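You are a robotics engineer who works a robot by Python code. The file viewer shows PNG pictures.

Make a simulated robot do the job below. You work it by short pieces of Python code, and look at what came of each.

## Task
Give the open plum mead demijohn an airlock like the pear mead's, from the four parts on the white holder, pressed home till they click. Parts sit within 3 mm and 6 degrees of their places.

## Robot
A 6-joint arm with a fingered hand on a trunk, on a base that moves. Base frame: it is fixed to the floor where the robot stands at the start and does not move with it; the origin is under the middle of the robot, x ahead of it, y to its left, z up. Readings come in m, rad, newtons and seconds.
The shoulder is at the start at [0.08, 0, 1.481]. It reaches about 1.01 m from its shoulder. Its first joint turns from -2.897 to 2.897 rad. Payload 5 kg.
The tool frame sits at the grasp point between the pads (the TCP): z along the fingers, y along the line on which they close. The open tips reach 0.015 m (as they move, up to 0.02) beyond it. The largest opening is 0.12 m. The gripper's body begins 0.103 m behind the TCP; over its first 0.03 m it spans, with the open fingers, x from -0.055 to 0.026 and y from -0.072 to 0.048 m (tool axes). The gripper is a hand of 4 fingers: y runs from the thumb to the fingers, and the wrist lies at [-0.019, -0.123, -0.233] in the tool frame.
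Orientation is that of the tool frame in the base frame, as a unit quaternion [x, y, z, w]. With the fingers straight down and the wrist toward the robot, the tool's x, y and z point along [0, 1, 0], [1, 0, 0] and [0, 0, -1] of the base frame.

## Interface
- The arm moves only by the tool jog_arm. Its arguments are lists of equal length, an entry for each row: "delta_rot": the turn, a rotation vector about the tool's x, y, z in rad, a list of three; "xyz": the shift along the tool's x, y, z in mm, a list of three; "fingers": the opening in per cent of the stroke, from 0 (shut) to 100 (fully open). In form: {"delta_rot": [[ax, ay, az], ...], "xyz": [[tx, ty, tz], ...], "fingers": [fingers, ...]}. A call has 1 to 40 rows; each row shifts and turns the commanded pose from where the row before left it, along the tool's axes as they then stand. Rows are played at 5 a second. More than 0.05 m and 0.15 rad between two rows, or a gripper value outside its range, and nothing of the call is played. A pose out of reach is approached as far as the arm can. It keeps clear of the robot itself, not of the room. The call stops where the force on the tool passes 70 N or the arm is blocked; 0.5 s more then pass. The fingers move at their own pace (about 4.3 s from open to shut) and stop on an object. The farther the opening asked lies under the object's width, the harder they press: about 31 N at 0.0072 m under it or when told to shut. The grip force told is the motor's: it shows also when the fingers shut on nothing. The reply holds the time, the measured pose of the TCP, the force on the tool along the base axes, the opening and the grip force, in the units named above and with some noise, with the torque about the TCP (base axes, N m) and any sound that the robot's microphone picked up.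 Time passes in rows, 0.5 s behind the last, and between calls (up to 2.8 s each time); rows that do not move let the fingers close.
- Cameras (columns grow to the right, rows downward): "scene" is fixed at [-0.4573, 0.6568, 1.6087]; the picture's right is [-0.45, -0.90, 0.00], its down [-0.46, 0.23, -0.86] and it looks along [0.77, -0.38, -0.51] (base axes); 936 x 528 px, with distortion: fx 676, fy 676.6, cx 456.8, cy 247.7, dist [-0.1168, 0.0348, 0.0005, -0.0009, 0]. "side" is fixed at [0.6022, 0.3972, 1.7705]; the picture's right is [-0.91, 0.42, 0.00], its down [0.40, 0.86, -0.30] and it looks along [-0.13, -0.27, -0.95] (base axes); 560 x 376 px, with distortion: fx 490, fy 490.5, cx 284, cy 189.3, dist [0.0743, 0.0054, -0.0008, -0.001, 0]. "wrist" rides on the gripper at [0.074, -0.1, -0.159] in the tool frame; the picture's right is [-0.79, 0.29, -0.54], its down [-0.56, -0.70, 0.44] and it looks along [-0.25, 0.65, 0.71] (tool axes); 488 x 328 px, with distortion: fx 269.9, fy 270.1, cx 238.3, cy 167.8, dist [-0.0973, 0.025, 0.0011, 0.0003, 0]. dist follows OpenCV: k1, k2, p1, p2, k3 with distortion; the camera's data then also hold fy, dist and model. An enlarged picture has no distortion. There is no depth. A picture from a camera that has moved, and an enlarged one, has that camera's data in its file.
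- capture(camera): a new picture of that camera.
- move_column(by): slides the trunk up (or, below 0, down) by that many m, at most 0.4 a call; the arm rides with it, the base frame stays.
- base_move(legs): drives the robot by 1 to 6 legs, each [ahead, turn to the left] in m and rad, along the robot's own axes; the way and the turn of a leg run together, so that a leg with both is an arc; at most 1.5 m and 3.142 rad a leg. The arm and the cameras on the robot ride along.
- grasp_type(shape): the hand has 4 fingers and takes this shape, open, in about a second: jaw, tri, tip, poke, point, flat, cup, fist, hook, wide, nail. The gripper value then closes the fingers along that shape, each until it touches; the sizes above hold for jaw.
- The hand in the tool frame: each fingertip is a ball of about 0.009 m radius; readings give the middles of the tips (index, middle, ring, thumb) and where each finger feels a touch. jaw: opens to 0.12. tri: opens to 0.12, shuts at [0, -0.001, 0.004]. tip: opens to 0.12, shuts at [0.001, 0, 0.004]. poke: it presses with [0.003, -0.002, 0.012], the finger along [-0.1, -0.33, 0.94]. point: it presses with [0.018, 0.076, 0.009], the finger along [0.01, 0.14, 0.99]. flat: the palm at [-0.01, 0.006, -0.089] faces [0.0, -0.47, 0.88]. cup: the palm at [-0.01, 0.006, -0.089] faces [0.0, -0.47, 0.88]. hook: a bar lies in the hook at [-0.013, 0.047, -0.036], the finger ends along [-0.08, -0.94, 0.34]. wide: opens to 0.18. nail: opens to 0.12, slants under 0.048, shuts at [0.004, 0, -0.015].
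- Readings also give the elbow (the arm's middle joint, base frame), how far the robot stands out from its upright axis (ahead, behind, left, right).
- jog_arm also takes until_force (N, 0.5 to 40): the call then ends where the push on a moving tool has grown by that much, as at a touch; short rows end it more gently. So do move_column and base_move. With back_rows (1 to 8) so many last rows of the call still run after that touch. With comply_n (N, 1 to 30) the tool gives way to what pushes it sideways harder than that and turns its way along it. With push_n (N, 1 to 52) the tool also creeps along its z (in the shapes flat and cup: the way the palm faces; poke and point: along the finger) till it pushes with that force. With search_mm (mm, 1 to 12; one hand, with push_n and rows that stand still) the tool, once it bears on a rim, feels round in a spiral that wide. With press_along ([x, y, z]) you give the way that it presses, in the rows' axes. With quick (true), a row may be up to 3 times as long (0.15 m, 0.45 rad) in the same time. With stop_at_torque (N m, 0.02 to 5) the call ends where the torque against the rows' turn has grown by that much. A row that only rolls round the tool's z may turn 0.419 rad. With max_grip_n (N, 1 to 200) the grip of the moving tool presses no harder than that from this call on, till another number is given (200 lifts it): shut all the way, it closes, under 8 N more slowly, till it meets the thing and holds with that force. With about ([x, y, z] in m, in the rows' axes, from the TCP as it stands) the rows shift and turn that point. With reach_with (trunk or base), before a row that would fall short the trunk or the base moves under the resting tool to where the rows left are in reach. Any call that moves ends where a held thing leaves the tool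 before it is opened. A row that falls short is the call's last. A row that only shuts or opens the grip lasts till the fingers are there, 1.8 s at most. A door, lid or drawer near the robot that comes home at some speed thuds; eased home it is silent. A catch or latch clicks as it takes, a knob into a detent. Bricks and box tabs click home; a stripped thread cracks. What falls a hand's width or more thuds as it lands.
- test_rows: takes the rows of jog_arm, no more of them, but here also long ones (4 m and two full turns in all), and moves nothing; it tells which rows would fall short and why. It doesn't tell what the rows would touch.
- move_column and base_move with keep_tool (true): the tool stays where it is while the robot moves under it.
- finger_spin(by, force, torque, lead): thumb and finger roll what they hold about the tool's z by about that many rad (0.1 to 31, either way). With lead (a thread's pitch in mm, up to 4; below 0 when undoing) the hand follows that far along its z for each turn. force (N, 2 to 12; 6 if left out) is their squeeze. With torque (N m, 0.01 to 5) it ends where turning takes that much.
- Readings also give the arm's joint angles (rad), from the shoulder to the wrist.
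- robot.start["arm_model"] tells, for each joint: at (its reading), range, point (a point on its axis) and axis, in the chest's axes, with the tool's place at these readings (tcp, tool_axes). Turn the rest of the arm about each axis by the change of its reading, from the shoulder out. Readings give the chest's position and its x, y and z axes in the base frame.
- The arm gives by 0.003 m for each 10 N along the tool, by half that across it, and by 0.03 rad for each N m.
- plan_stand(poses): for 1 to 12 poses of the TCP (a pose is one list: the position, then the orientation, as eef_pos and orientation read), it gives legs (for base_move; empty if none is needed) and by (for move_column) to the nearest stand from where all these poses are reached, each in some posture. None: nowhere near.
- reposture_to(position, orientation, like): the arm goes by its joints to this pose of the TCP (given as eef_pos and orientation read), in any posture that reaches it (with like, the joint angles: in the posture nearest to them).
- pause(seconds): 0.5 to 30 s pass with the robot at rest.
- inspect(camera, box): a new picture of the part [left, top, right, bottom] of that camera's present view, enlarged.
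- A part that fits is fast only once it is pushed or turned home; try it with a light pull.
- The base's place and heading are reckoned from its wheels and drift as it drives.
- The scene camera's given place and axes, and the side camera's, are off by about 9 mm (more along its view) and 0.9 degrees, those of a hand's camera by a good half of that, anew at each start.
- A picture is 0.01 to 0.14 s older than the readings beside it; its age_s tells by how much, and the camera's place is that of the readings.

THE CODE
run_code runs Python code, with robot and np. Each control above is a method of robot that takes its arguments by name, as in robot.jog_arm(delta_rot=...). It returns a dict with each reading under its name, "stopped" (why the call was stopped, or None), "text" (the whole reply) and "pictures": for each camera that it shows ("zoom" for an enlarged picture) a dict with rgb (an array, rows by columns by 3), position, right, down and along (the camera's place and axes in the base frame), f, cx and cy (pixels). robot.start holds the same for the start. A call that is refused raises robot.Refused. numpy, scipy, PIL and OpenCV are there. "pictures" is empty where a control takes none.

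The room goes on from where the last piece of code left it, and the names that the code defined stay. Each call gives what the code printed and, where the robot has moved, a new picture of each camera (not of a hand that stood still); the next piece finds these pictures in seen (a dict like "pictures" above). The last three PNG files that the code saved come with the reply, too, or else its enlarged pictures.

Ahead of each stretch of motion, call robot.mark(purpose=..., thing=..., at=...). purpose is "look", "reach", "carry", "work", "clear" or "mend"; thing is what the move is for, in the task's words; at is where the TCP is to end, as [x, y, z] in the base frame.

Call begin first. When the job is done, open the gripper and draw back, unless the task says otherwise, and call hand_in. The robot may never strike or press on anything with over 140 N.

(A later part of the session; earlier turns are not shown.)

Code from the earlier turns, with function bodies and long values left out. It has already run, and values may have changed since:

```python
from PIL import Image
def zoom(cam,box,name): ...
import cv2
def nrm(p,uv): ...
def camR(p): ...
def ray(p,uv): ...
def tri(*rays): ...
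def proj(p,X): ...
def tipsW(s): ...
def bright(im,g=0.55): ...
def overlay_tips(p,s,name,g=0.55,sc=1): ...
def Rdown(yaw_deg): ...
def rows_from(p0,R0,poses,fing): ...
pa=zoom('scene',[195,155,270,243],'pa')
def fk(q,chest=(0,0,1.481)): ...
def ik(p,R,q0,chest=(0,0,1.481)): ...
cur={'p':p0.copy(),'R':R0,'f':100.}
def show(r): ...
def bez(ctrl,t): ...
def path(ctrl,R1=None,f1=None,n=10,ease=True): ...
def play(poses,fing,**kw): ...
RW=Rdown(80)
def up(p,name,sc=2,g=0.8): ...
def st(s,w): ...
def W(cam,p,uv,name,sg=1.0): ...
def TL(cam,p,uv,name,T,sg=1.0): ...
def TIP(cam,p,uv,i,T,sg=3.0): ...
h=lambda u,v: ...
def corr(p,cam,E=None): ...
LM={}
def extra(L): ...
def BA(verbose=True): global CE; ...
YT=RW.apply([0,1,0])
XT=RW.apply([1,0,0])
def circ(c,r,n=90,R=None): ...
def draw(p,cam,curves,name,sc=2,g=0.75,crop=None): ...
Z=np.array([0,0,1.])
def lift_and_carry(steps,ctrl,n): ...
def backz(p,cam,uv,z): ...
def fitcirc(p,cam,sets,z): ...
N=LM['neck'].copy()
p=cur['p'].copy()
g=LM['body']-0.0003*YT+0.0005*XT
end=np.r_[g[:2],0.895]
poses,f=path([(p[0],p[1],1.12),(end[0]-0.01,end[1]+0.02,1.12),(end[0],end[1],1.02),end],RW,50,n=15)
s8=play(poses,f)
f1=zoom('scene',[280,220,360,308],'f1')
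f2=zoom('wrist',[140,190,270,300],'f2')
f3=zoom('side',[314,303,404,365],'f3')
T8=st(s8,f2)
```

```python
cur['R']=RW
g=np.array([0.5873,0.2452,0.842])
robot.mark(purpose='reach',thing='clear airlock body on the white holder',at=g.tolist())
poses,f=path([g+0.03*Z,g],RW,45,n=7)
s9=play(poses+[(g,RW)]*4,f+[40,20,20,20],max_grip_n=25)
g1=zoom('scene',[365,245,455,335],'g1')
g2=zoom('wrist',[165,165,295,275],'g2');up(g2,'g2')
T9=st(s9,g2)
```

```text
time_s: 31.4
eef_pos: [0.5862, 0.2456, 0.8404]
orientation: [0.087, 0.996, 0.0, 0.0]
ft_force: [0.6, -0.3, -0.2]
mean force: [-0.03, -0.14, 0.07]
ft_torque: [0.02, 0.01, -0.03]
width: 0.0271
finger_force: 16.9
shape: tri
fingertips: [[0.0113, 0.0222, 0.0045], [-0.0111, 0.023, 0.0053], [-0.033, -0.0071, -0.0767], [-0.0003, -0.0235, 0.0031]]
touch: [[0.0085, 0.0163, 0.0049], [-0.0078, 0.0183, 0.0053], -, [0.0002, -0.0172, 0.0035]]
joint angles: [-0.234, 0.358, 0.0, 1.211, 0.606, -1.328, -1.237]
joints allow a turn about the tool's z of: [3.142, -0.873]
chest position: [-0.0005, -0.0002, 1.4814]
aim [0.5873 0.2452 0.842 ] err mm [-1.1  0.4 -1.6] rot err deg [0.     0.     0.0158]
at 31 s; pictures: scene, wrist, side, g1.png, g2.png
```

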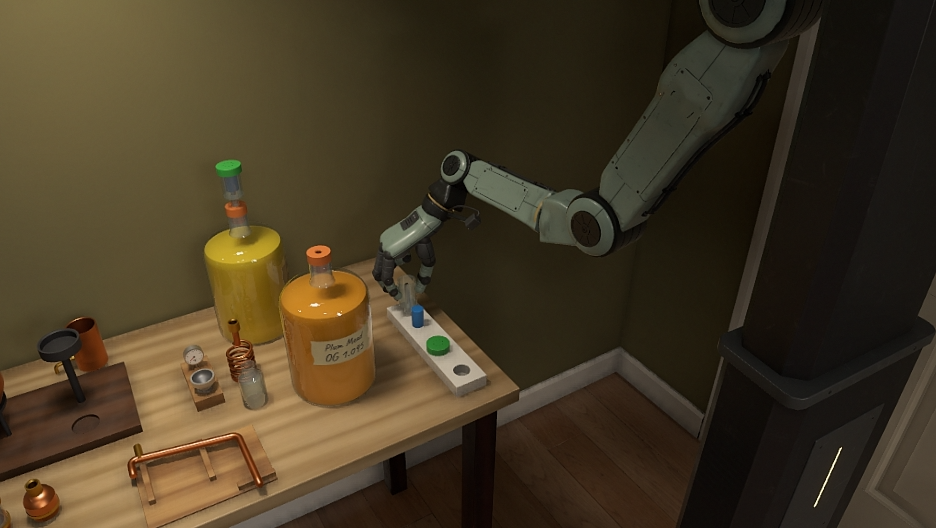

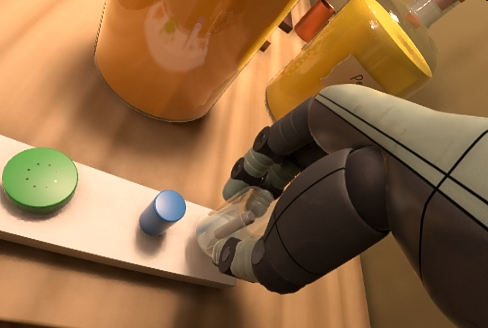

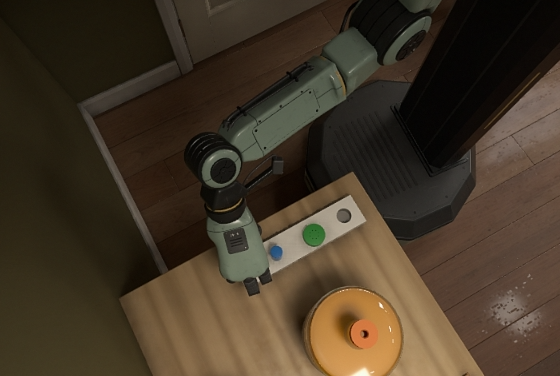

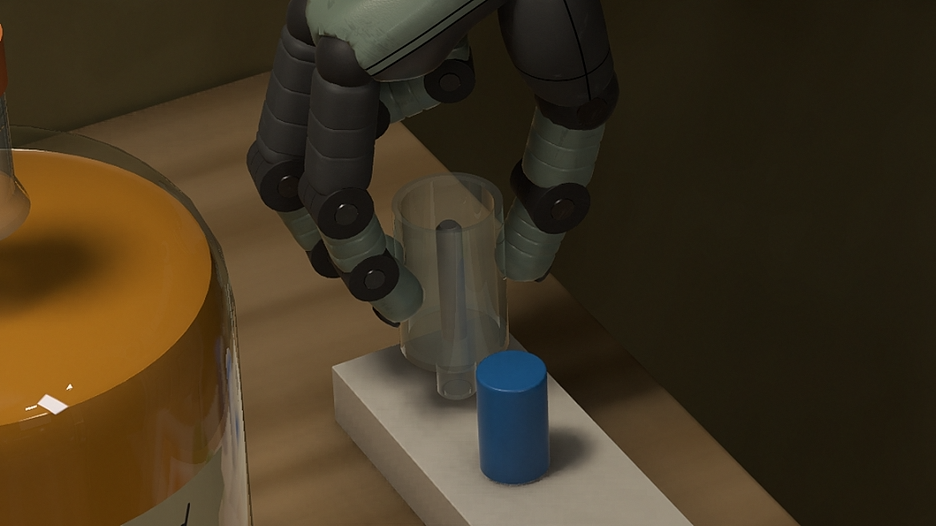

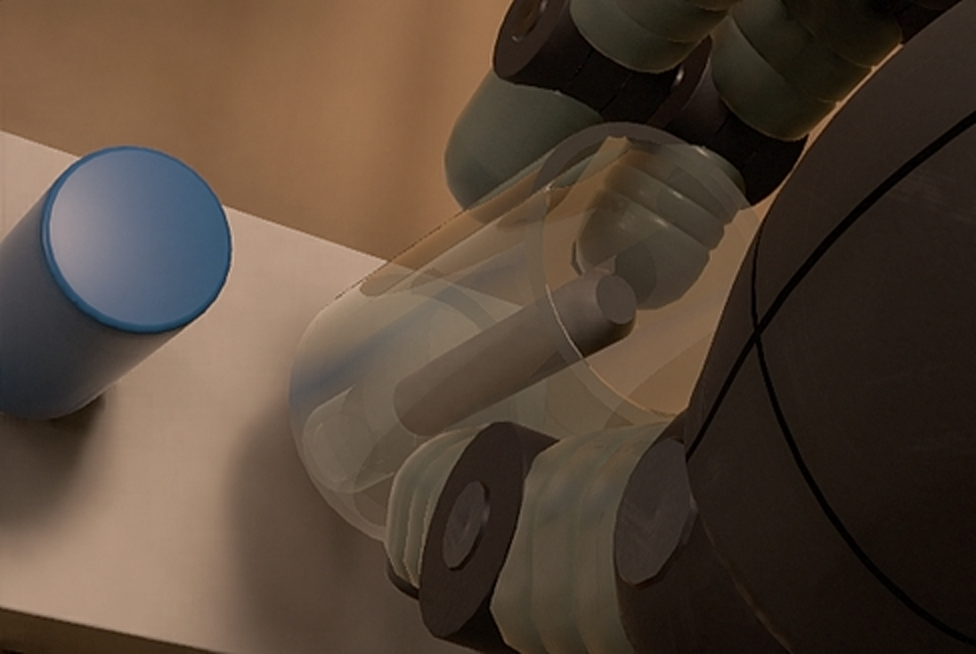

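```python
cur['R']=RW
H=LM['hole'].copy();p=cur['p'].copy()
end=np.array([H[0]-0.0012,H[1]-0.0008,1.127])
poses=lift_and_carry([.003,.007,.009,.012],[(p[0],p[1],1.12),(0.565,0.29,1.19),(end[0],end[1],1.18),end],18)
for q,_ in poses: print(q.round(3),round(np.linalg.norm((q-N)[:2]),3),end=' | ')
robot.mark(purpose='carry',thing='clear airlock body to the hole of the bung',at=end.tolist())
s10=play(poses,14,max_grip_n=25)
i1=zoom('scene',[272,175,362,268],'i1')
Image.fromarray(cv2.resize(bright(i1['rgb'][:,290:630],0.7),None,fx=2,fy=2,interpolation=cv2.INTER_CUBIC)).save('i1.png')
i2=zoom('wrist',[145,180,275,290],'i2');up(i2,'i2')
T10=st(s10,i2)
```

```text
[0.586 0.246 0.843] 0.217 | [0.586 0.246 0.85 ] 0.217 | [0.586 0.246 0.859] 0.217 | [0.586 0.246 0.871] 0.217 | [0.586 0.246 0.883] 0.217 | [0.586 0.246 0.899] 0.217 | [0.586 0.246 0.919] 0.216 | [0.585 0.247 0.943] 0.215 | [0.584 0.249 0.97 ] 0.213 | [0.583 0.252 0.999] 0.209 | [0.58  0.258 1.03 ] 0.203 | [0.576 0.265 1.061] 0.195 | [0.57  0.277 1.092] 0.181 | [0.562 0.293 1.119] 0.163 | [0.551 0.315 1.141] 0.139 | [0.538 0.339 1.155] 0.111 | [0.524 0.364 1.162] 0.083 | [0.512 0.388 1.163] 0.056 | [0.501 0.409 1.158] 0.032 | [0.492 0.425 1.149] 0.014 | [0.487 0.435 1.138] 0.003 | [0.485 0.437 1.127] 0.002 | time_s: 36.2
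eef_pos: [0.487, 0.4374, 1.1281]
orientation: [0.087, 0.996, 0.0, 0.0]
ft_force: [-0.2, -0.3, -0.8]
ft_torque: [0.0, -0.01, 0.02]
width: 0.0264
finger_force: 24.5
shape: tri
fingertips: [[0.0113, 0.0219, 0.0056], [-0.011, 0.0231, 0.0051], [-0.032, -0.0057, -0.0763], [-0.0003, -0.0235, 0.0031]]
touch: [[0.0073, 0.0161, 0.0047], [-0.0085, 0.0175, 0.005], -, [-0.0005, -0.0182, 0.0036]]
joint angles: [-0.658, 0.538, 0.0, 1.805, 0.429, -1.812, -0.518]
joints allow a turn about the tool's z of: [1.571, -0.698]
chest position: [-0.0005, -0.0002, 1.4815]
aim [0.4853 0.4374 1.127 ] err mm [ 1.7395 -0.0208  1.1   ] rot err deg [0.     0.     0.0158]
at 36 s; pictures: scene, wrist, side, i1.png, i2.png
```

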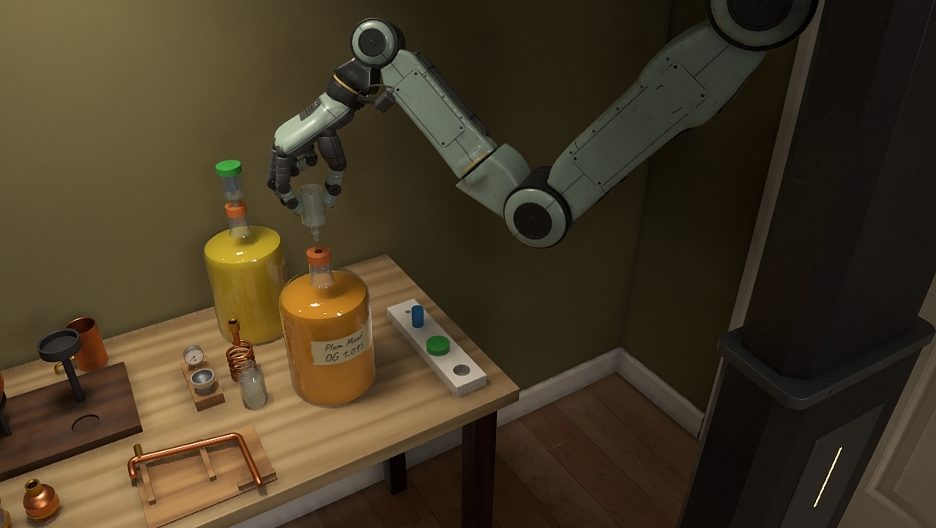

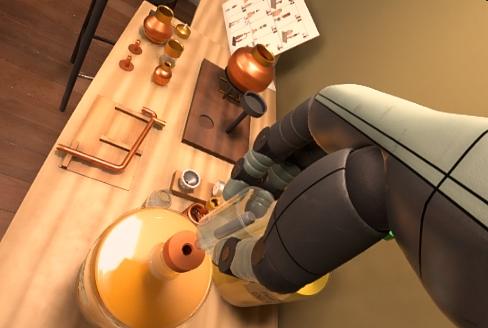

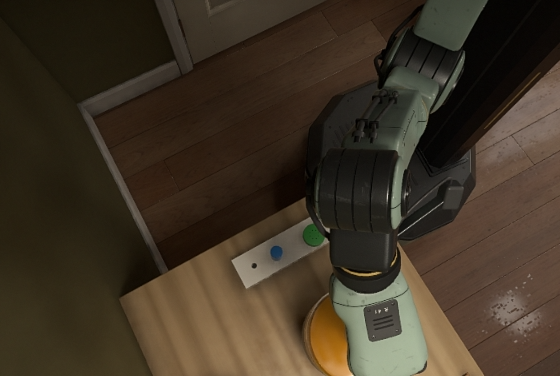

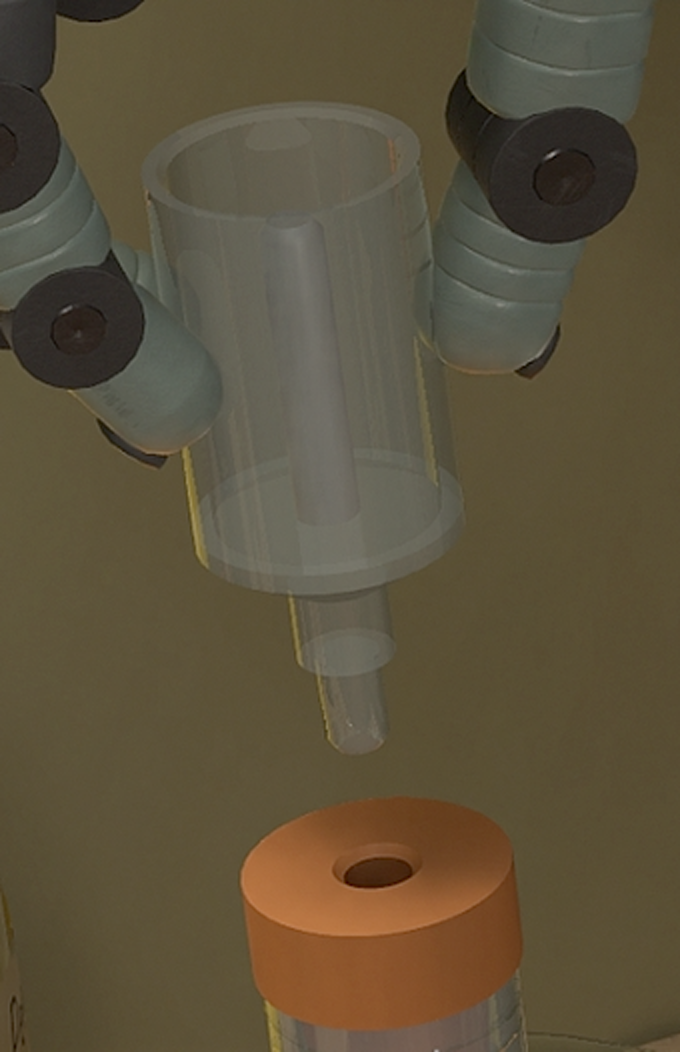

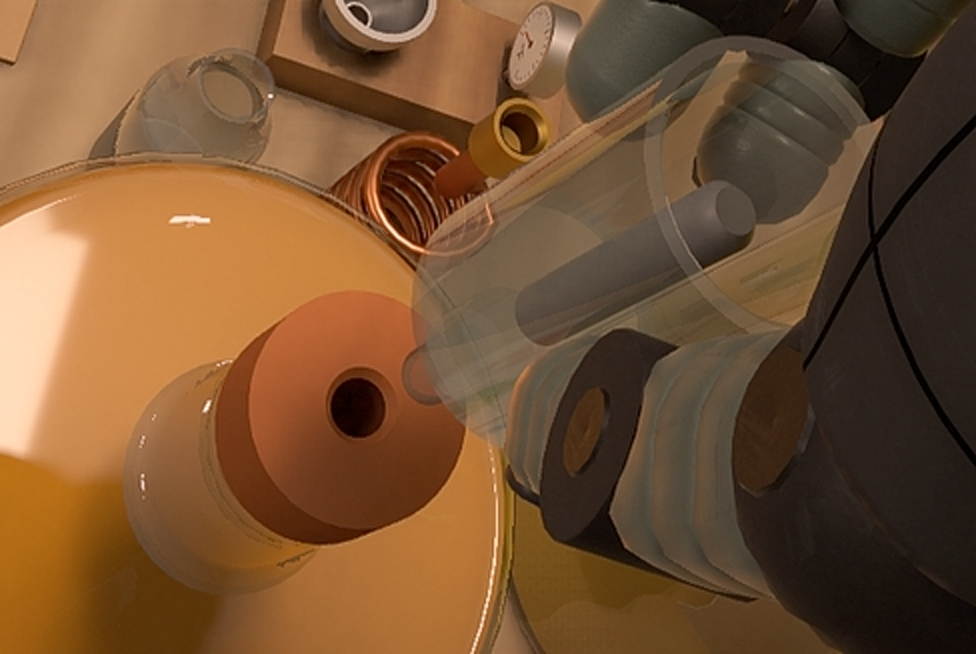

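```python
sc_=lambda u,v:(u/2+289.75,v/2-.25)
def tri2(ps,us,pw,uw): 
    x,e=tri(ray(corr(ps,'scene'),us),ray(corr(pw,'wrist'),uw));return x,round(e[0]*2000,2)
Hh,e=tri2(i1,sc_(377,866),i2,h(361,404));print('hole',Hh,e)
tip,e=tri2(i1,sc_(357,737),i2,h(426,373));print('tip',tip,e)
tt,e=tri2(i1,sc_(290,219),i2,h(736,210));print('tube',tt,e)
tb,e=tri2(i1,sc_(329,513),i2,h(541,313));print('tube base',tb,e)
print('tip->hole',(Hh-tip)*1000,'tilt',np.degrees((tt-tip)[:2]/(tt-tip)[2]))
top=tt+0.0086*Z
cv_=[circ(top,.0187,40),circ(top-.058*Z,.0187,40),circ(top-.0777*Z,.007,20),circ(top-.092*Z,.0042,16),circ(Hh,.0066,20)]
draw(i1,'scene',cv_,'d1',sc=2,crop=[330,30,600,520]);draw(i2,'wrist',cv_,'d2',sc=3,crop=[100,0,450,290])
```

```text
hole [0.4858 0.4386 1.0368] 0.5
tip [0.4871 0.439  1.0581] 0.78
tube [0.4877 0.439  1.1409] 0.25
tube base [0.4872 0.4388 1.0947] 0.36
tip->hole [ -1.3237  -0.3834 -21.2538] tilt [ 0.3935 -0.0205]
at 36 s; pictures: d1.png, d2.png
```

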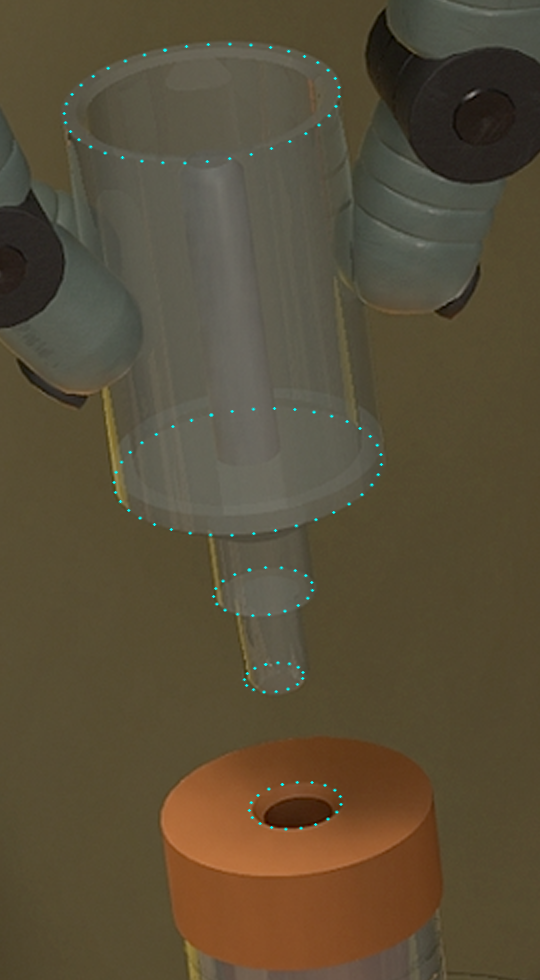

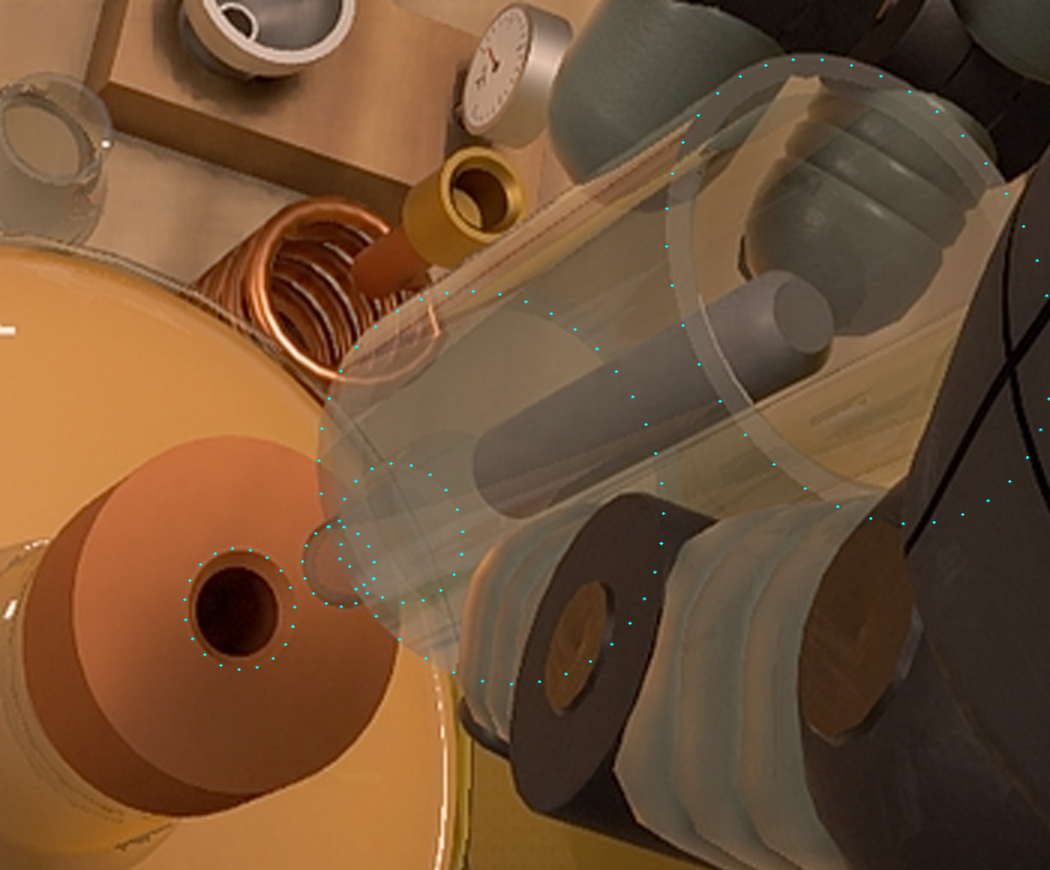

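```python
cur['R']=RW
def descend(dxy,steps):
    p=cur['p'].copy();d=np.cumsum(steps)
    return [(p+np.r_[np.array(dxy)*min(1,(i+1)/3),-d[i]],RW) for i in range(len(steps))]
poses=descend([-0.0012,-0.0009],[.004]*4+[.003]*5+[.002]*5)
robot.mark(purpose='carry',thing='clear airlock body into the hole of the bung',at=[poses[-1][0][0],poses[-1][0][1],1.0925])
s11=play(poses,14,until_force=5)
i1=zoom('scene',[272,185,362,278],'i1')
```

```text
time_s: 39.6
eef_pos: [0.4848, 0.4372, 1.0928]
orientation: [0.087, 0.996, 0.001, 0.0]
ft_force: [0.0, 1.3, 1.3]
ft_torque: [0.02, -0.05, 0.02]
width: 0.0259
finger_force: 25.3
shape: tri
fingertips: [[0.0113, 0.0219, 0.0056], [-0.011, 0.0231, 0.0051], [-0.032, -0.0057, -0.0763], [-0.0003, -0.0235, 0.0031]]
touch: [[0.0078, 0.0172, 0.0049], [-0.0091, 0.0175, 0.0055], -, [0.0, -0.0171, 0.0031]]
joint angles: [-0.658, 0.482, 0.0, 1.785, 0.424, -1.738, -0.552]
joints allow a turn about the tool's z of: [1.745, -0.873]
chest position: [-0.0006, -0.0001, 1.4814]
heard: snap, pop
stopped in row 14: the force on the tool changed by as much as was asked; the commanded pose now lies on the row's line, as far along as the tool got
aim [0.4858 0.4365 1.0871] err mm [-1.   0.7  5.7] rot err deg [ 0.1142 -0.01    0.0158]
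at 40 s; pictures: scene, wrist, side, i1.png
```

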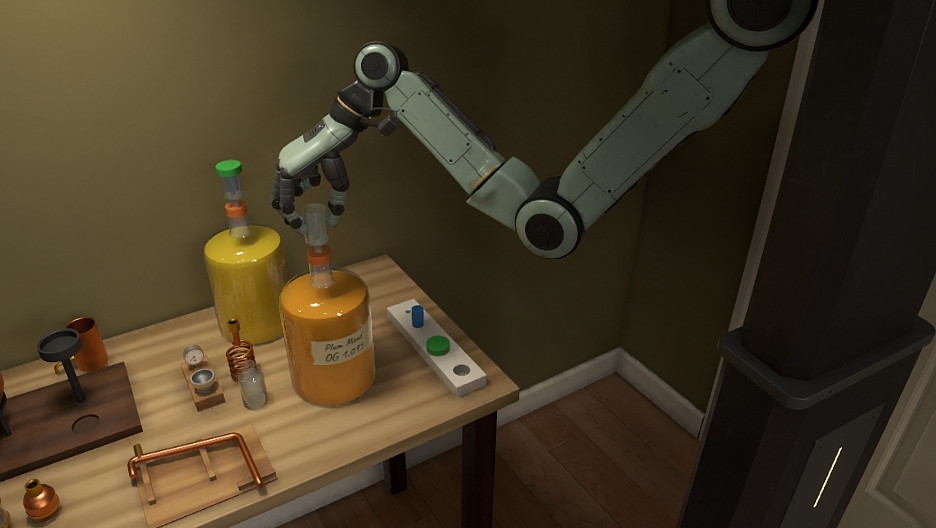

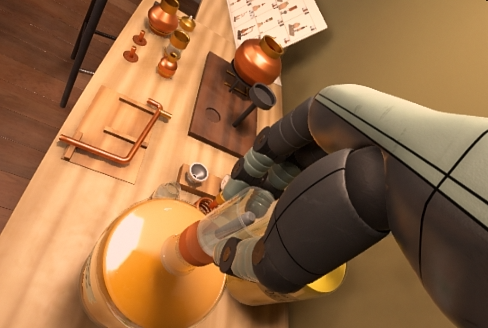

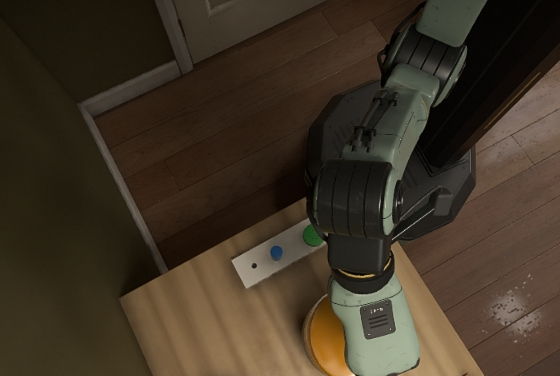

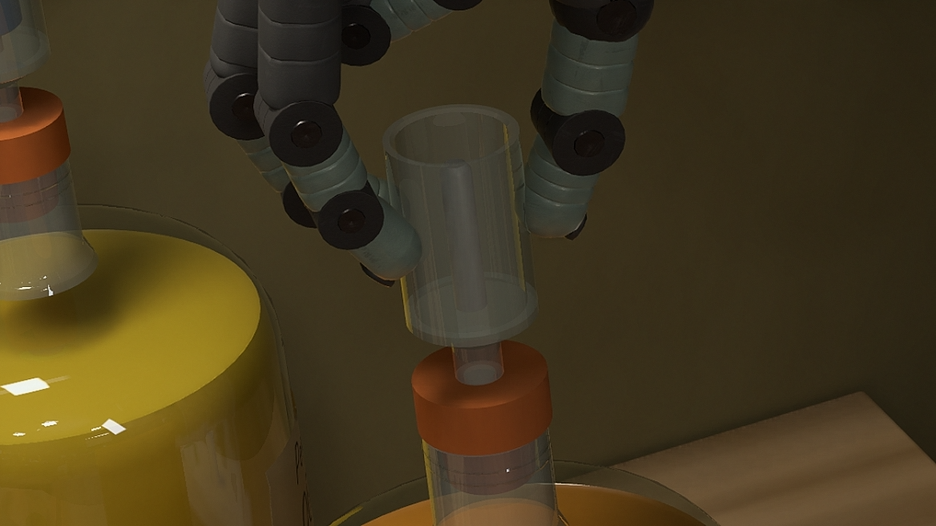

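```python
cur['R']=RW
robot.mark(purpose='work',thing='press the clear airlock body home in the bung',at=(cur['p']-0.002*Z).tolist())
q=cur['p']+[0.0003,0.0004,0]
s12=play([(q,RW)]*5,14,push_n=14)
i1=zoom('scene',[272,185,362,278],'i1')
```

```text
time_s: 40.9
eef_pos: [0.4853, 0.4375, 1.0901]
orientation: [0.087, 0.996, 0.004, 0.002]
ft_force: [0.0, -0.1, 13.4]
mean force: [0.66, 0.5, 11.16]
ft_torque: [0.06, -0.02, 0.01]
width: 0.0268
finger_force: 24.9
shape: tri
fingertips: [[0.0108, 0.0219, 0.0042], [-0.011, 0.0231, 0.0051], [-0.032, -0.0057, -0.0763], [-0.0003, -0.0235, 0.0031]]
touch: [[0.0083, 0.0168, 0.0038], [-0.0093, 0.0184, 0.0052], -, [0.0003, -0.018, 0.0024]]
joint angles: [-0.658, 0.478, 0.0, 1.778, 0.424, -1.724, -0.557]
joints allow a turn about the tool's z of: [1.745, -0.873]
chest position: [-0.0011, -0.0011, 1.4805]
heard: snap
aim [0.4851 0.4376 1.0928] err mm [ 0.2 -0.1 -2.7] rot err deg [ 0.4367 -0.2683  0.0158]
at 41 s; pictures: scene, wrist, side, i1.png
```

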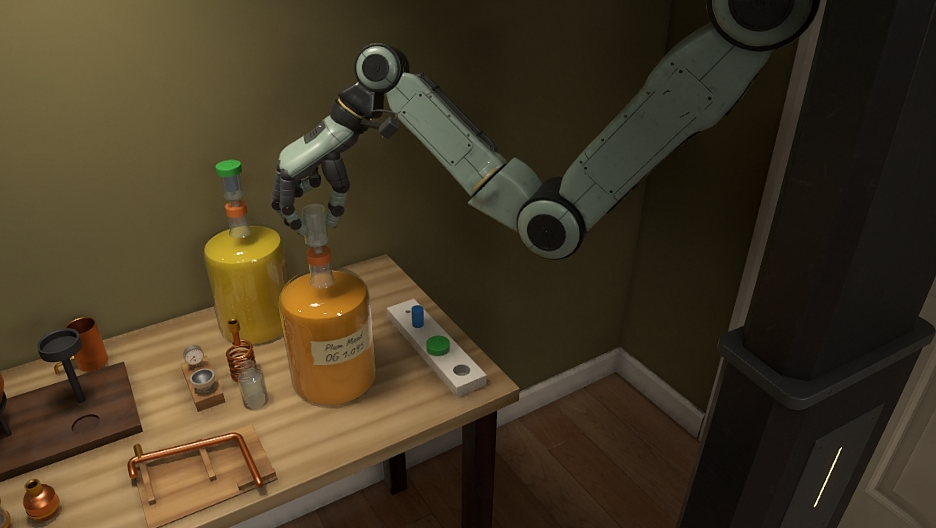

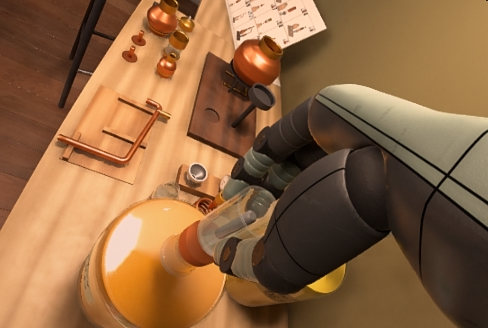

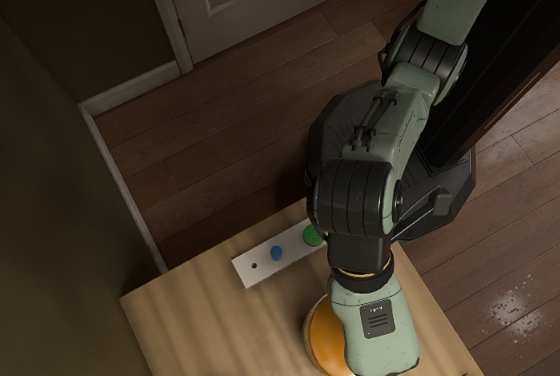

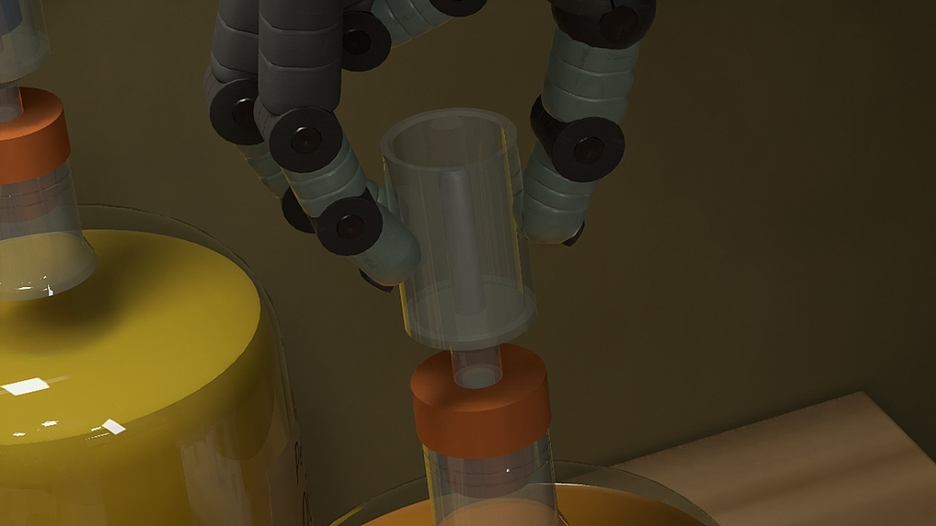

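```python
cur['R']=RW
robot.mark(purpose='work',thing='light pull on the clear airlock body to check that it holds',at=(cur['p']+0.002*Z).tolist())
p=cur['p'].copy()
s13=play([(p+Z*d,RW) for d in (.002,.004,.006,.0075,.0083,.0083,.0083,.0083)],14)
i1=zoom('scene',[272,185,362,278],'i1')
top=H+0.0777*Z
cv_=[circ(top,.0187,40),circ(top-.058*Z,.0187,40),circ(H,.007,20),circ(H,.0194,40),circ(H-.016*Z,.0194,40)]
draw(i1,'scene',cv_,'d1',sc=2,crop=[330,60,600,520]);draw(f1,'scene',cv_[2:],'d2',sc=2,crop=[330,100,600,420])
```

```text
time_s: 42.6
eef_pos: [0.485, 0.4373, 1.0911]
orientation: [0.087, 0.996, 0.001, 0.0]
ft_force: [2.1, 1.7, -1.0]
mean force: [1.64, 2.07, -1.31]
ft_torque: [0.11, -0.07, 0.03]
width: 0.0265
finger_force: 24.6
shape: tri
fingertips: [[0.0108, 0.0219, 0.0042], [-0.011, 0.0231, 0.0051], [-0.032, -0.0057, -0.0763], [-0.0003, -0.0235, 0.0031]]
touch: [[0.0075, 0.0167, 0.0044], [-0.0085, 0.018, 0.0042], -, [-0.0002, -0.0162, 0.0026]]
joint angles: [-0.658, 0.48, 0.0, 1.784, 0.426, -1.737, -0.553]
joints allow a turn about the tool's z of: [1.745, -0.873]
chest position: [0.0008, 0.0012, 1.4815]
aim [0.4853 0.4375 1.0984] err mm [-0.3 -0.2 -7.3] rot err deg [ 0.1142 -0.01    0.0158]
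at 43 s; pictures: scene, wrist, side, i1.png, d1.png, d2.png
```

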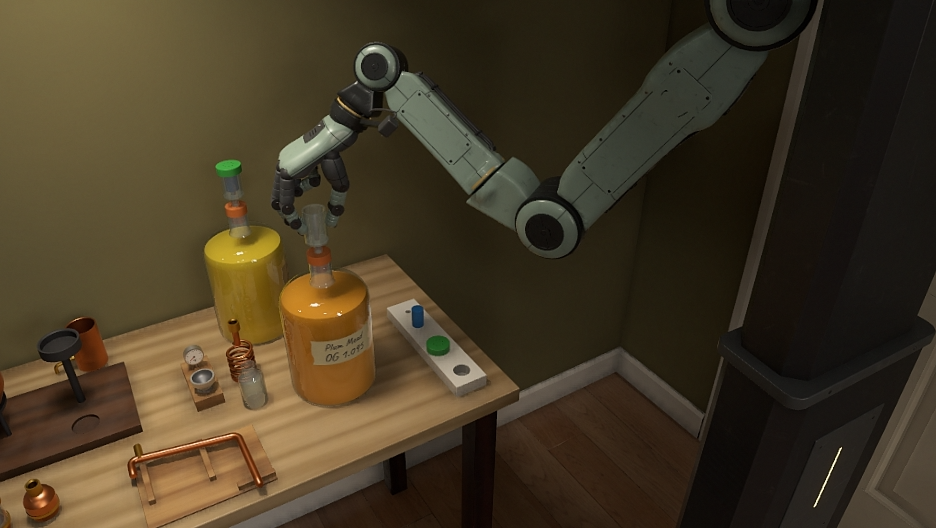

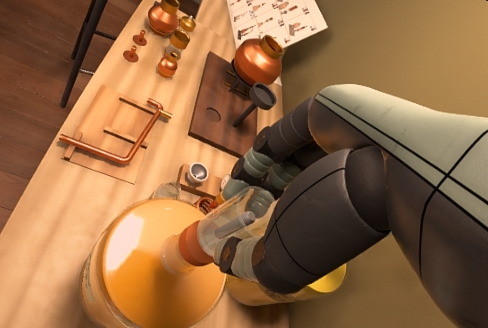

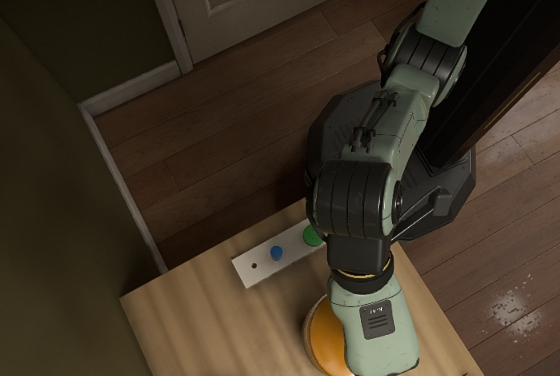

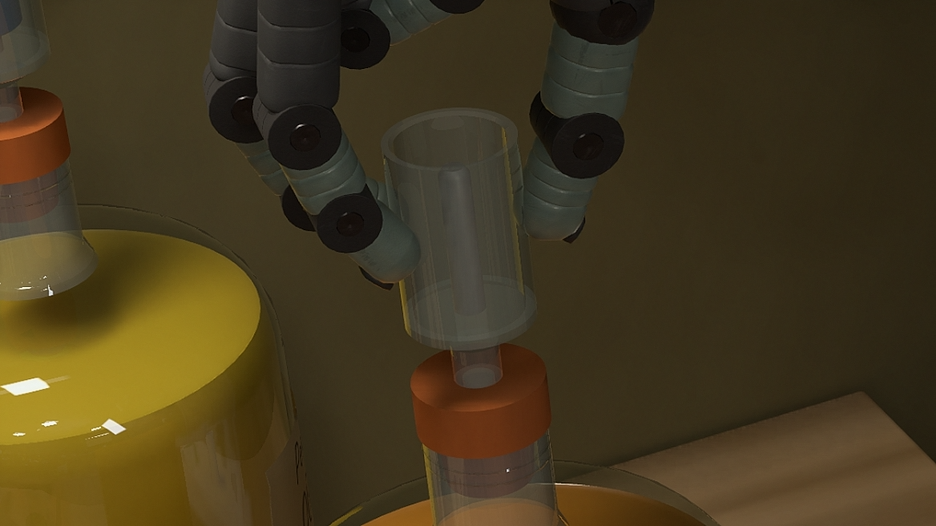

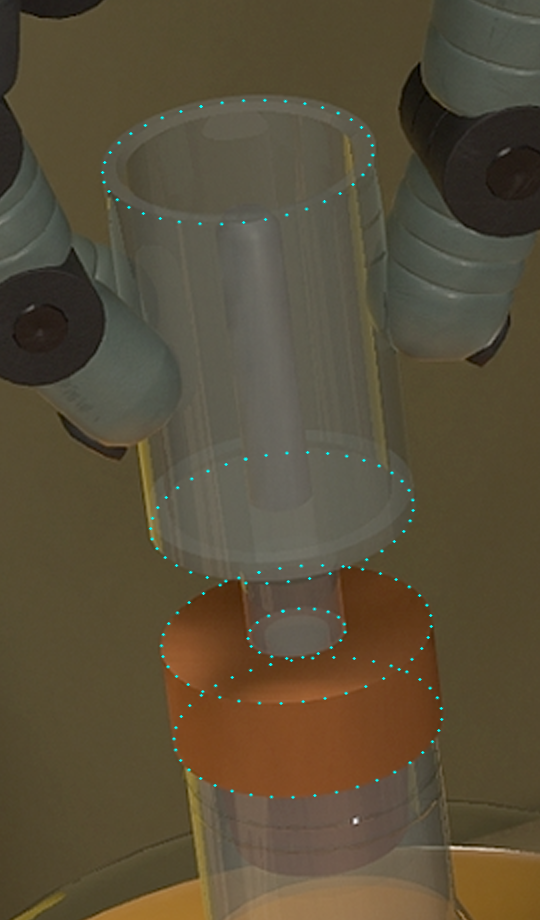

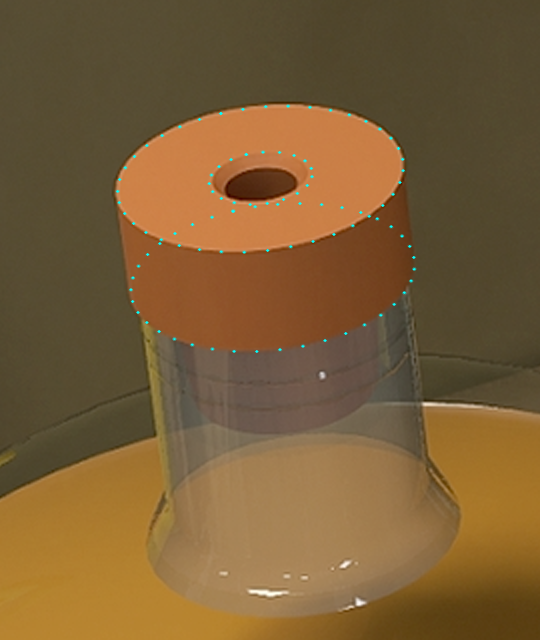

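```python
cur['R']=RW
p=cur['p']+[0.0006,0.0008,-0.0008]
robot.mark(purpose='clear',thing='clear airlock body',at=(p+0.03*Z).tolist())
r=play([(p,RW)]*5+[(p+0.005*Z,RW),(p+0.016*Z,RW),(p+0.03*Z,RW)],[20,26,32,38,43,47,49,49])
cur['R']=RW
g=LM['bell']+0.0003*XT;end=np.r_[g[:2],0.862]
poses,f=path([(p[0],p[1],1.21),(end[0]-0.005,end[1]+0.01,1.19),(end[0],end[1],1.05),end],RW,36,n=17)
f=[49,49,49]+list(np.linspace(49,36,10))+[36]*4
for q,_ in poses: print(q.round(3),round(np.linalg.norm((q-N)[:2]),3),end=' | ')
robot.mark(purpose='reach',thing='blue bell on the white holder',at=end.tolist())
s14=play(poses,f)
j1=zoom('scene',[272,185,362,278],'j1')
j2=zoom('wrist',[140,190,270,300],'j2');up(j2,'j2')
j3=zoom('side',[330,300,420,362],'j3');up(j3,'j3')
T14=st(s14,j2)
```

```text
time_s: 45.7
eef_pos: [0.4855, 0.4353, 1.1214]
orientation: [0.087, 0.996, 0.001, 0.0]
ft_force: [-0.6, -0.4, 0.2]
ft_torque: [0.02, 0.0, 0.02]
width: 0.058
finger_force: 0.1
shape: tri
fingertips: [[0.0123, 0.0384, 0.0055], [-0.0126, 0.0392, 0.004], [-0.033, -0.0077, -0.0665], [-0.0001, -0.0395, 0.0038]]
joint angles: [-0.66, 0.524, 0.0, 1.81, 0.429, -1.803, -0.522]
joints allow a turn about the tool's z of: [1.745, -0.698]
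chest position: [0.0014, -0.0001, 1.4816]
aim [0.4856 0.4381 1.1203] err mm [-0.1 -2.8  1.1] rot err deg [ 0.1142 -0.01    0.0158]
[0.486 0.434 1.134] 0.004 | [0.488 0.427 1.15 ] 0.011 | [0.492 0.41  1.163] 0.029 | [0.499 0.385 1.169] 0.054 | [0.507 0.357 1.165] 0.083 | [0.514 0.329 1.152] 0.113 | [0.521 0.304 1.13 ] 0.139 | [0.527 0.284 1.102] 0.159 | [0.531 0.269 1.07 ] 0.175 | [0.534 0.259 1.036] 0.185 | [0.536 0.253 1.003] 0.192 | [0.537 0.249 0.971] 0.196 | [0.537 0.247 0.941] 0.198 | [0.538 0.246 0.915] 0.199 | [0.538 0.245 0.892] 0.199 | [0.538 0.245 0.874] 0.2 | [0.538 0.245 0.862] 0.2 | time_s: 49.4
eef_pos: [0.5378, 0.2459, 0.8625]
orientation: [0.087, 0.996, 0.0, -0.001]
ft_force: [0.5, 0.4, 0.1]
ft_torque: [0.0, 0.02, -0.04]
width: 0.0439
finger_force: 0.2
shape: tri
fingertips: [[0.0112, 0.0296, 0.0047], [-0.0119, 0.0306, 0.0052], [-0.034, -0.0081, -0.0654], [-0.0002, -0.032, 0.0034]]
joint angles: [-0.26, 0.227, 0.0, 1.466, 0.586, -1.417, -1.147]
joints allow a turn about the tool's z of: [3.84, -2.094]
chest position: [0.0015, -0.0001, 1.4817]
aim [0.5379 0.2452 0.862 ] err mm [-0.1122  0.6859  0.5   ] rot err deg [0.01   0.1142 0.0158]
at 49 s; pictures: scene, wrist, side, j1.png, j2.png, j3.png
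```

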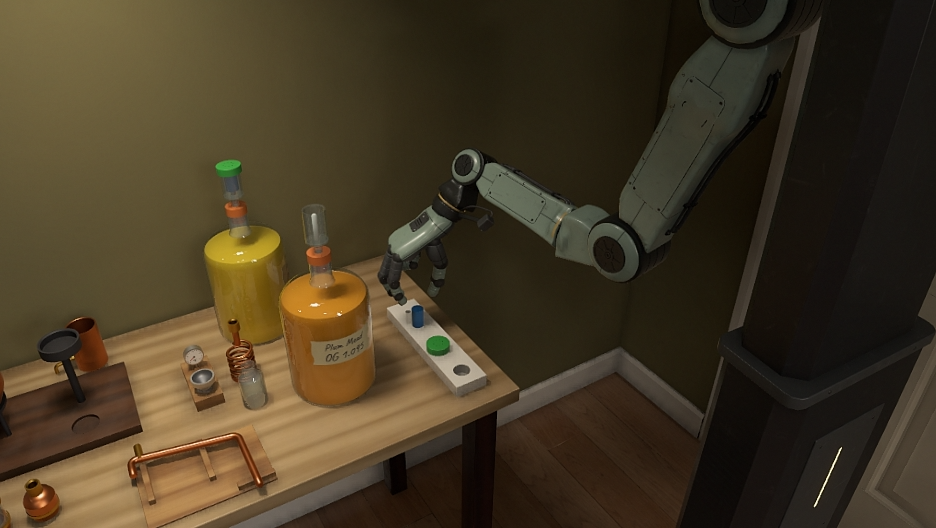

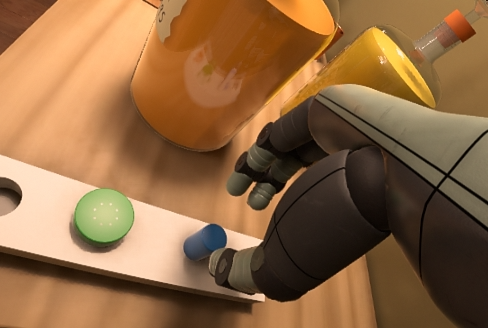

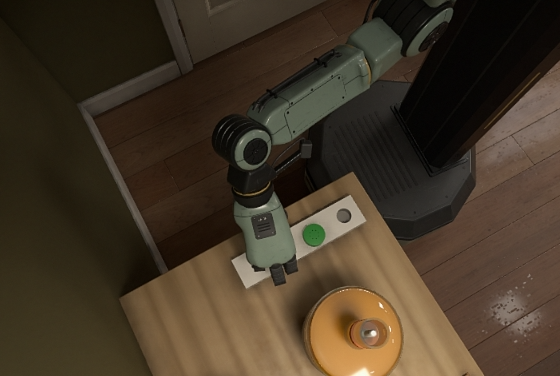

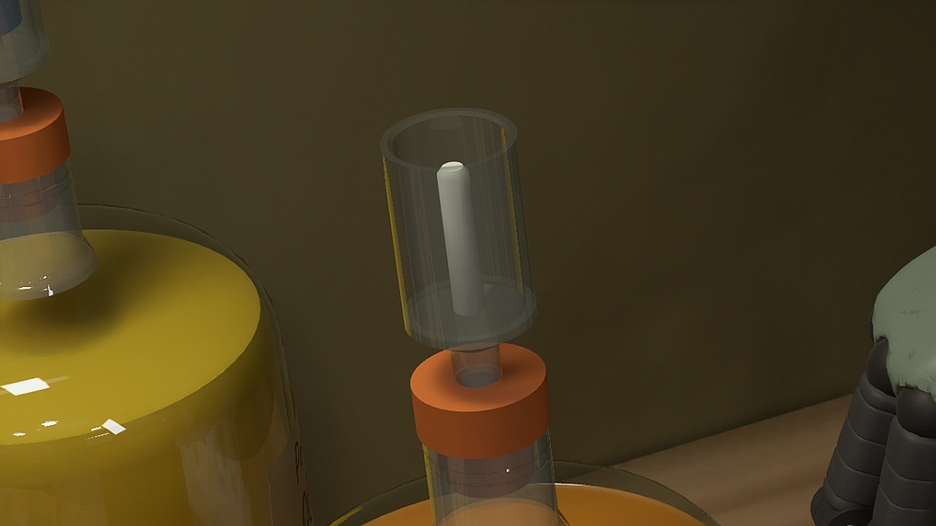

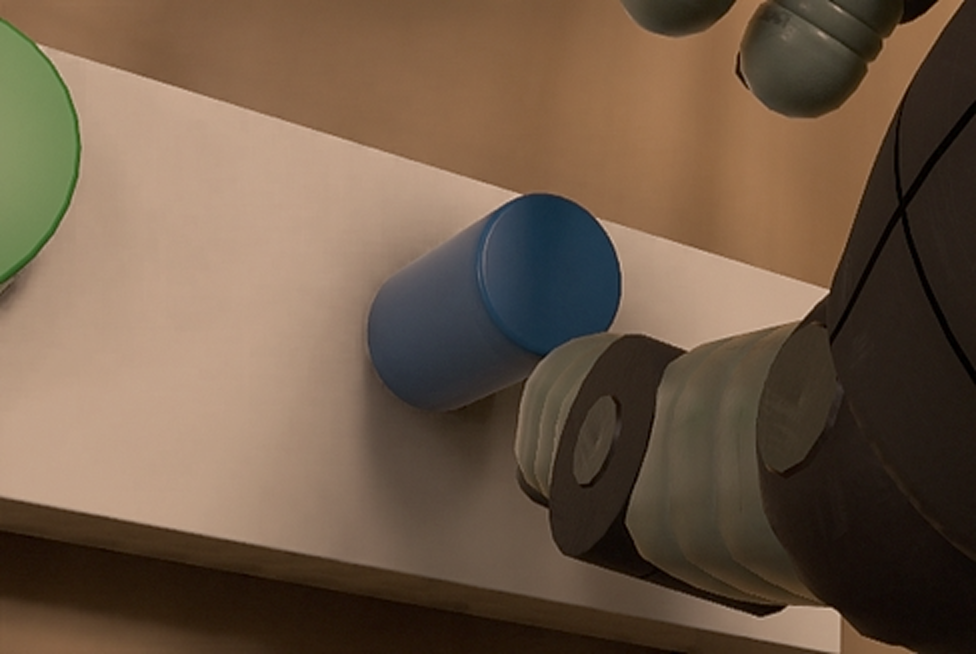

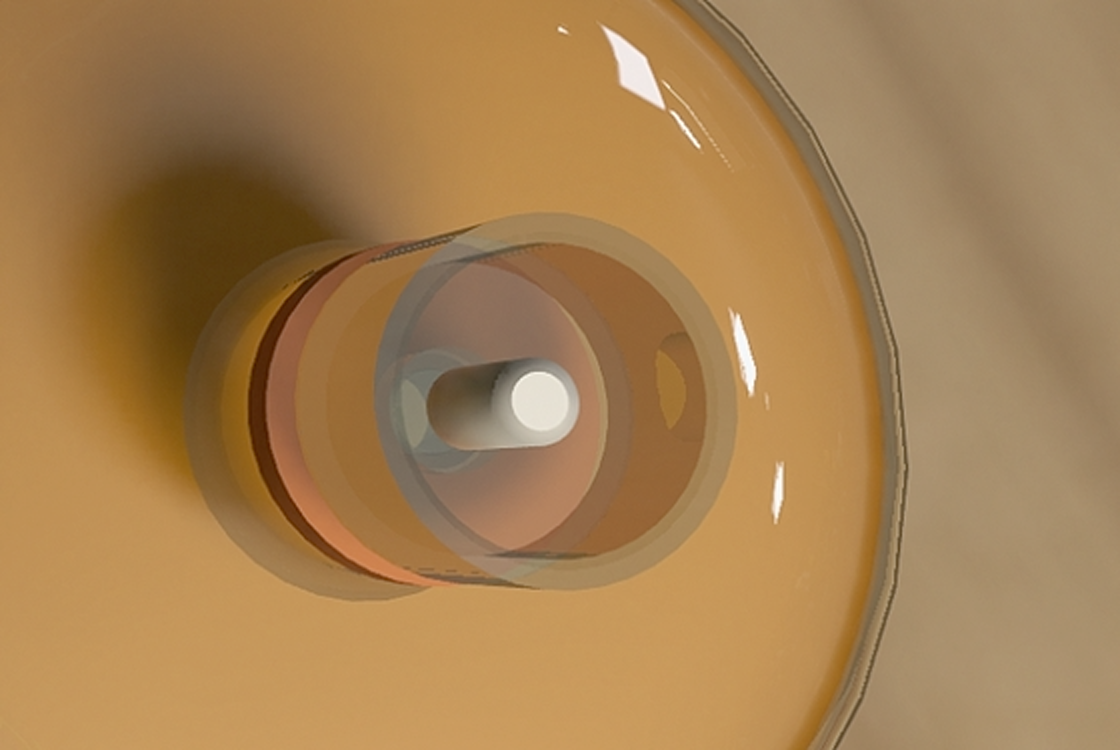

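```python
TU,e=tri(ray(corr(j1,'scene'),(452,165)),ray(corr(j3,'side'),h(541,401)));print('tube',TU,e)
RIM,e=tri(ray(corr(j1,'scene'),(449.5,140)),ray(corr(j3,'side'),h(555,400)));print('rim',RIM,e)
bl=backz(j2,'wrist',h(550,272),LM['bell'][2]);print('bell',bl,T14['R'].inv().apply(bl-T14['p']))
# pear airlock
pc=lambda u,v:(u/2+299.75,v/2-.25)
PH=backz(pa,'scene',pc(378,604),H[2]);print('pear hole',PH)
cv_=[circ(PH,.0194,40),circ(PH+.020*Z,.0187,40),circ(PH+.0335*Z,.0118,30),circ(PH+.081*Z,.022,40),circ(PH+.067*Z,.0222,40)]
draw(pa,'scene',cv_,'d1',sc=3,crop=[330,10,620,400])
```

```text
tube [0.4864 0.4382 1.106 ] [np.float64(2.395613256210737e-05), np.float64(2.395613256210569e-05)]
rim [0.4864 0.4382 1.1139] [np.float64(0.00012918698908097898), np.float64(0.00012918698908090113)]
bell [0.5397 0.2463 0.8246] [-0.0019  0.0007  0.0379]
pear hole [0.7189 0.5307 1.0361]
at 49 s; pictures: d1.png
```

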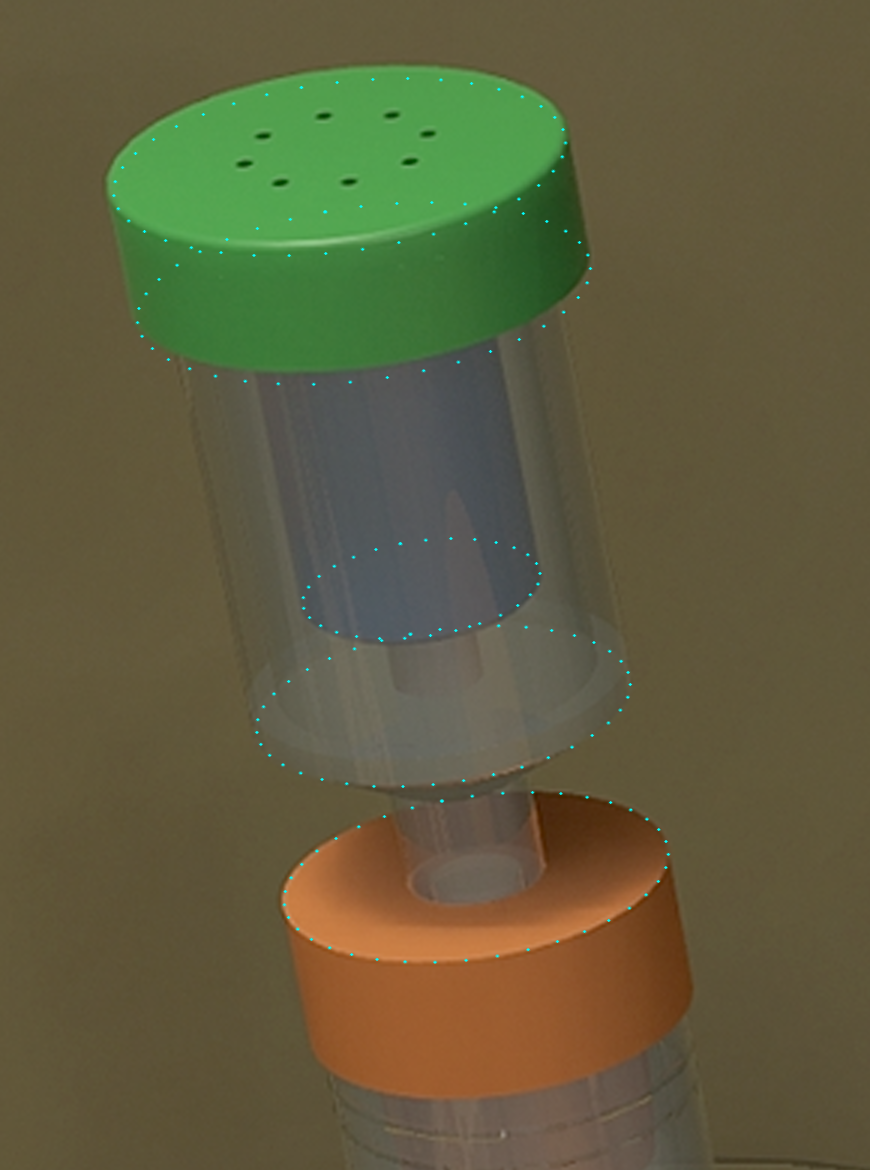

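```python
cur['R']=RW
g=np.array([0.5389,0.2456,0.8243])
robot.mark(purpose='reach',thing='blue bell on the white holder',at=g.tolist())
poses,f=path([g+0.02*Z,g],RW,28,n=6)
s15=play(poses+[(g,RW)]*4,f+[22,5,5,5],max_grip_n=9)
k1=zoom('scene',[375,265,463,345],'k1')
k2=zoom('wrist',[165,165,295,275],'k2');up(k2,'k2')
T15=st(s15,k2)
```

```text
time_s: 54.0
eef_pos: [0.5399, 0.2461, 0.8246]
orientation: [0.087, 0.996, 0.0, 0.0]
ft_force: [0.1, -0.2, 0.8]
mean force: [0.01, -0.05, 0.01]
ft_torque: [-0.04, 0.0, 0.01]
width: 0.0119
finger_force: 8.4
shape: tri
fingertips: [[0.0118, 0.0156, 0.005], [-0.0113, 0.0138, 0.0052], [-0.0334, -0.0068, -0.0742], [-0.0004, -0.0188, 0.0045]]
touch: [[0.0094, 0.0099, 0.0036], [-0.0072, 0.0088, 0.0056], -, [0.0003, -0.0112, 0.0029]]
joint angles: [-0.26, 0.236, 0.0, 1.342, 0.599, -1.321, -1.211]
joints allow a turn about the tool's z of: [3.491, -1.222]
chest position: [0.0014, -0.0002, 1.4816]
aim [0.5389 0.2456 0.8243] err mm [1.  0.5 0.3] rot err deg [0.     0.     0.0158]
at 54 s; pictures: scene, wrist, side, k1.png, k2.png
```

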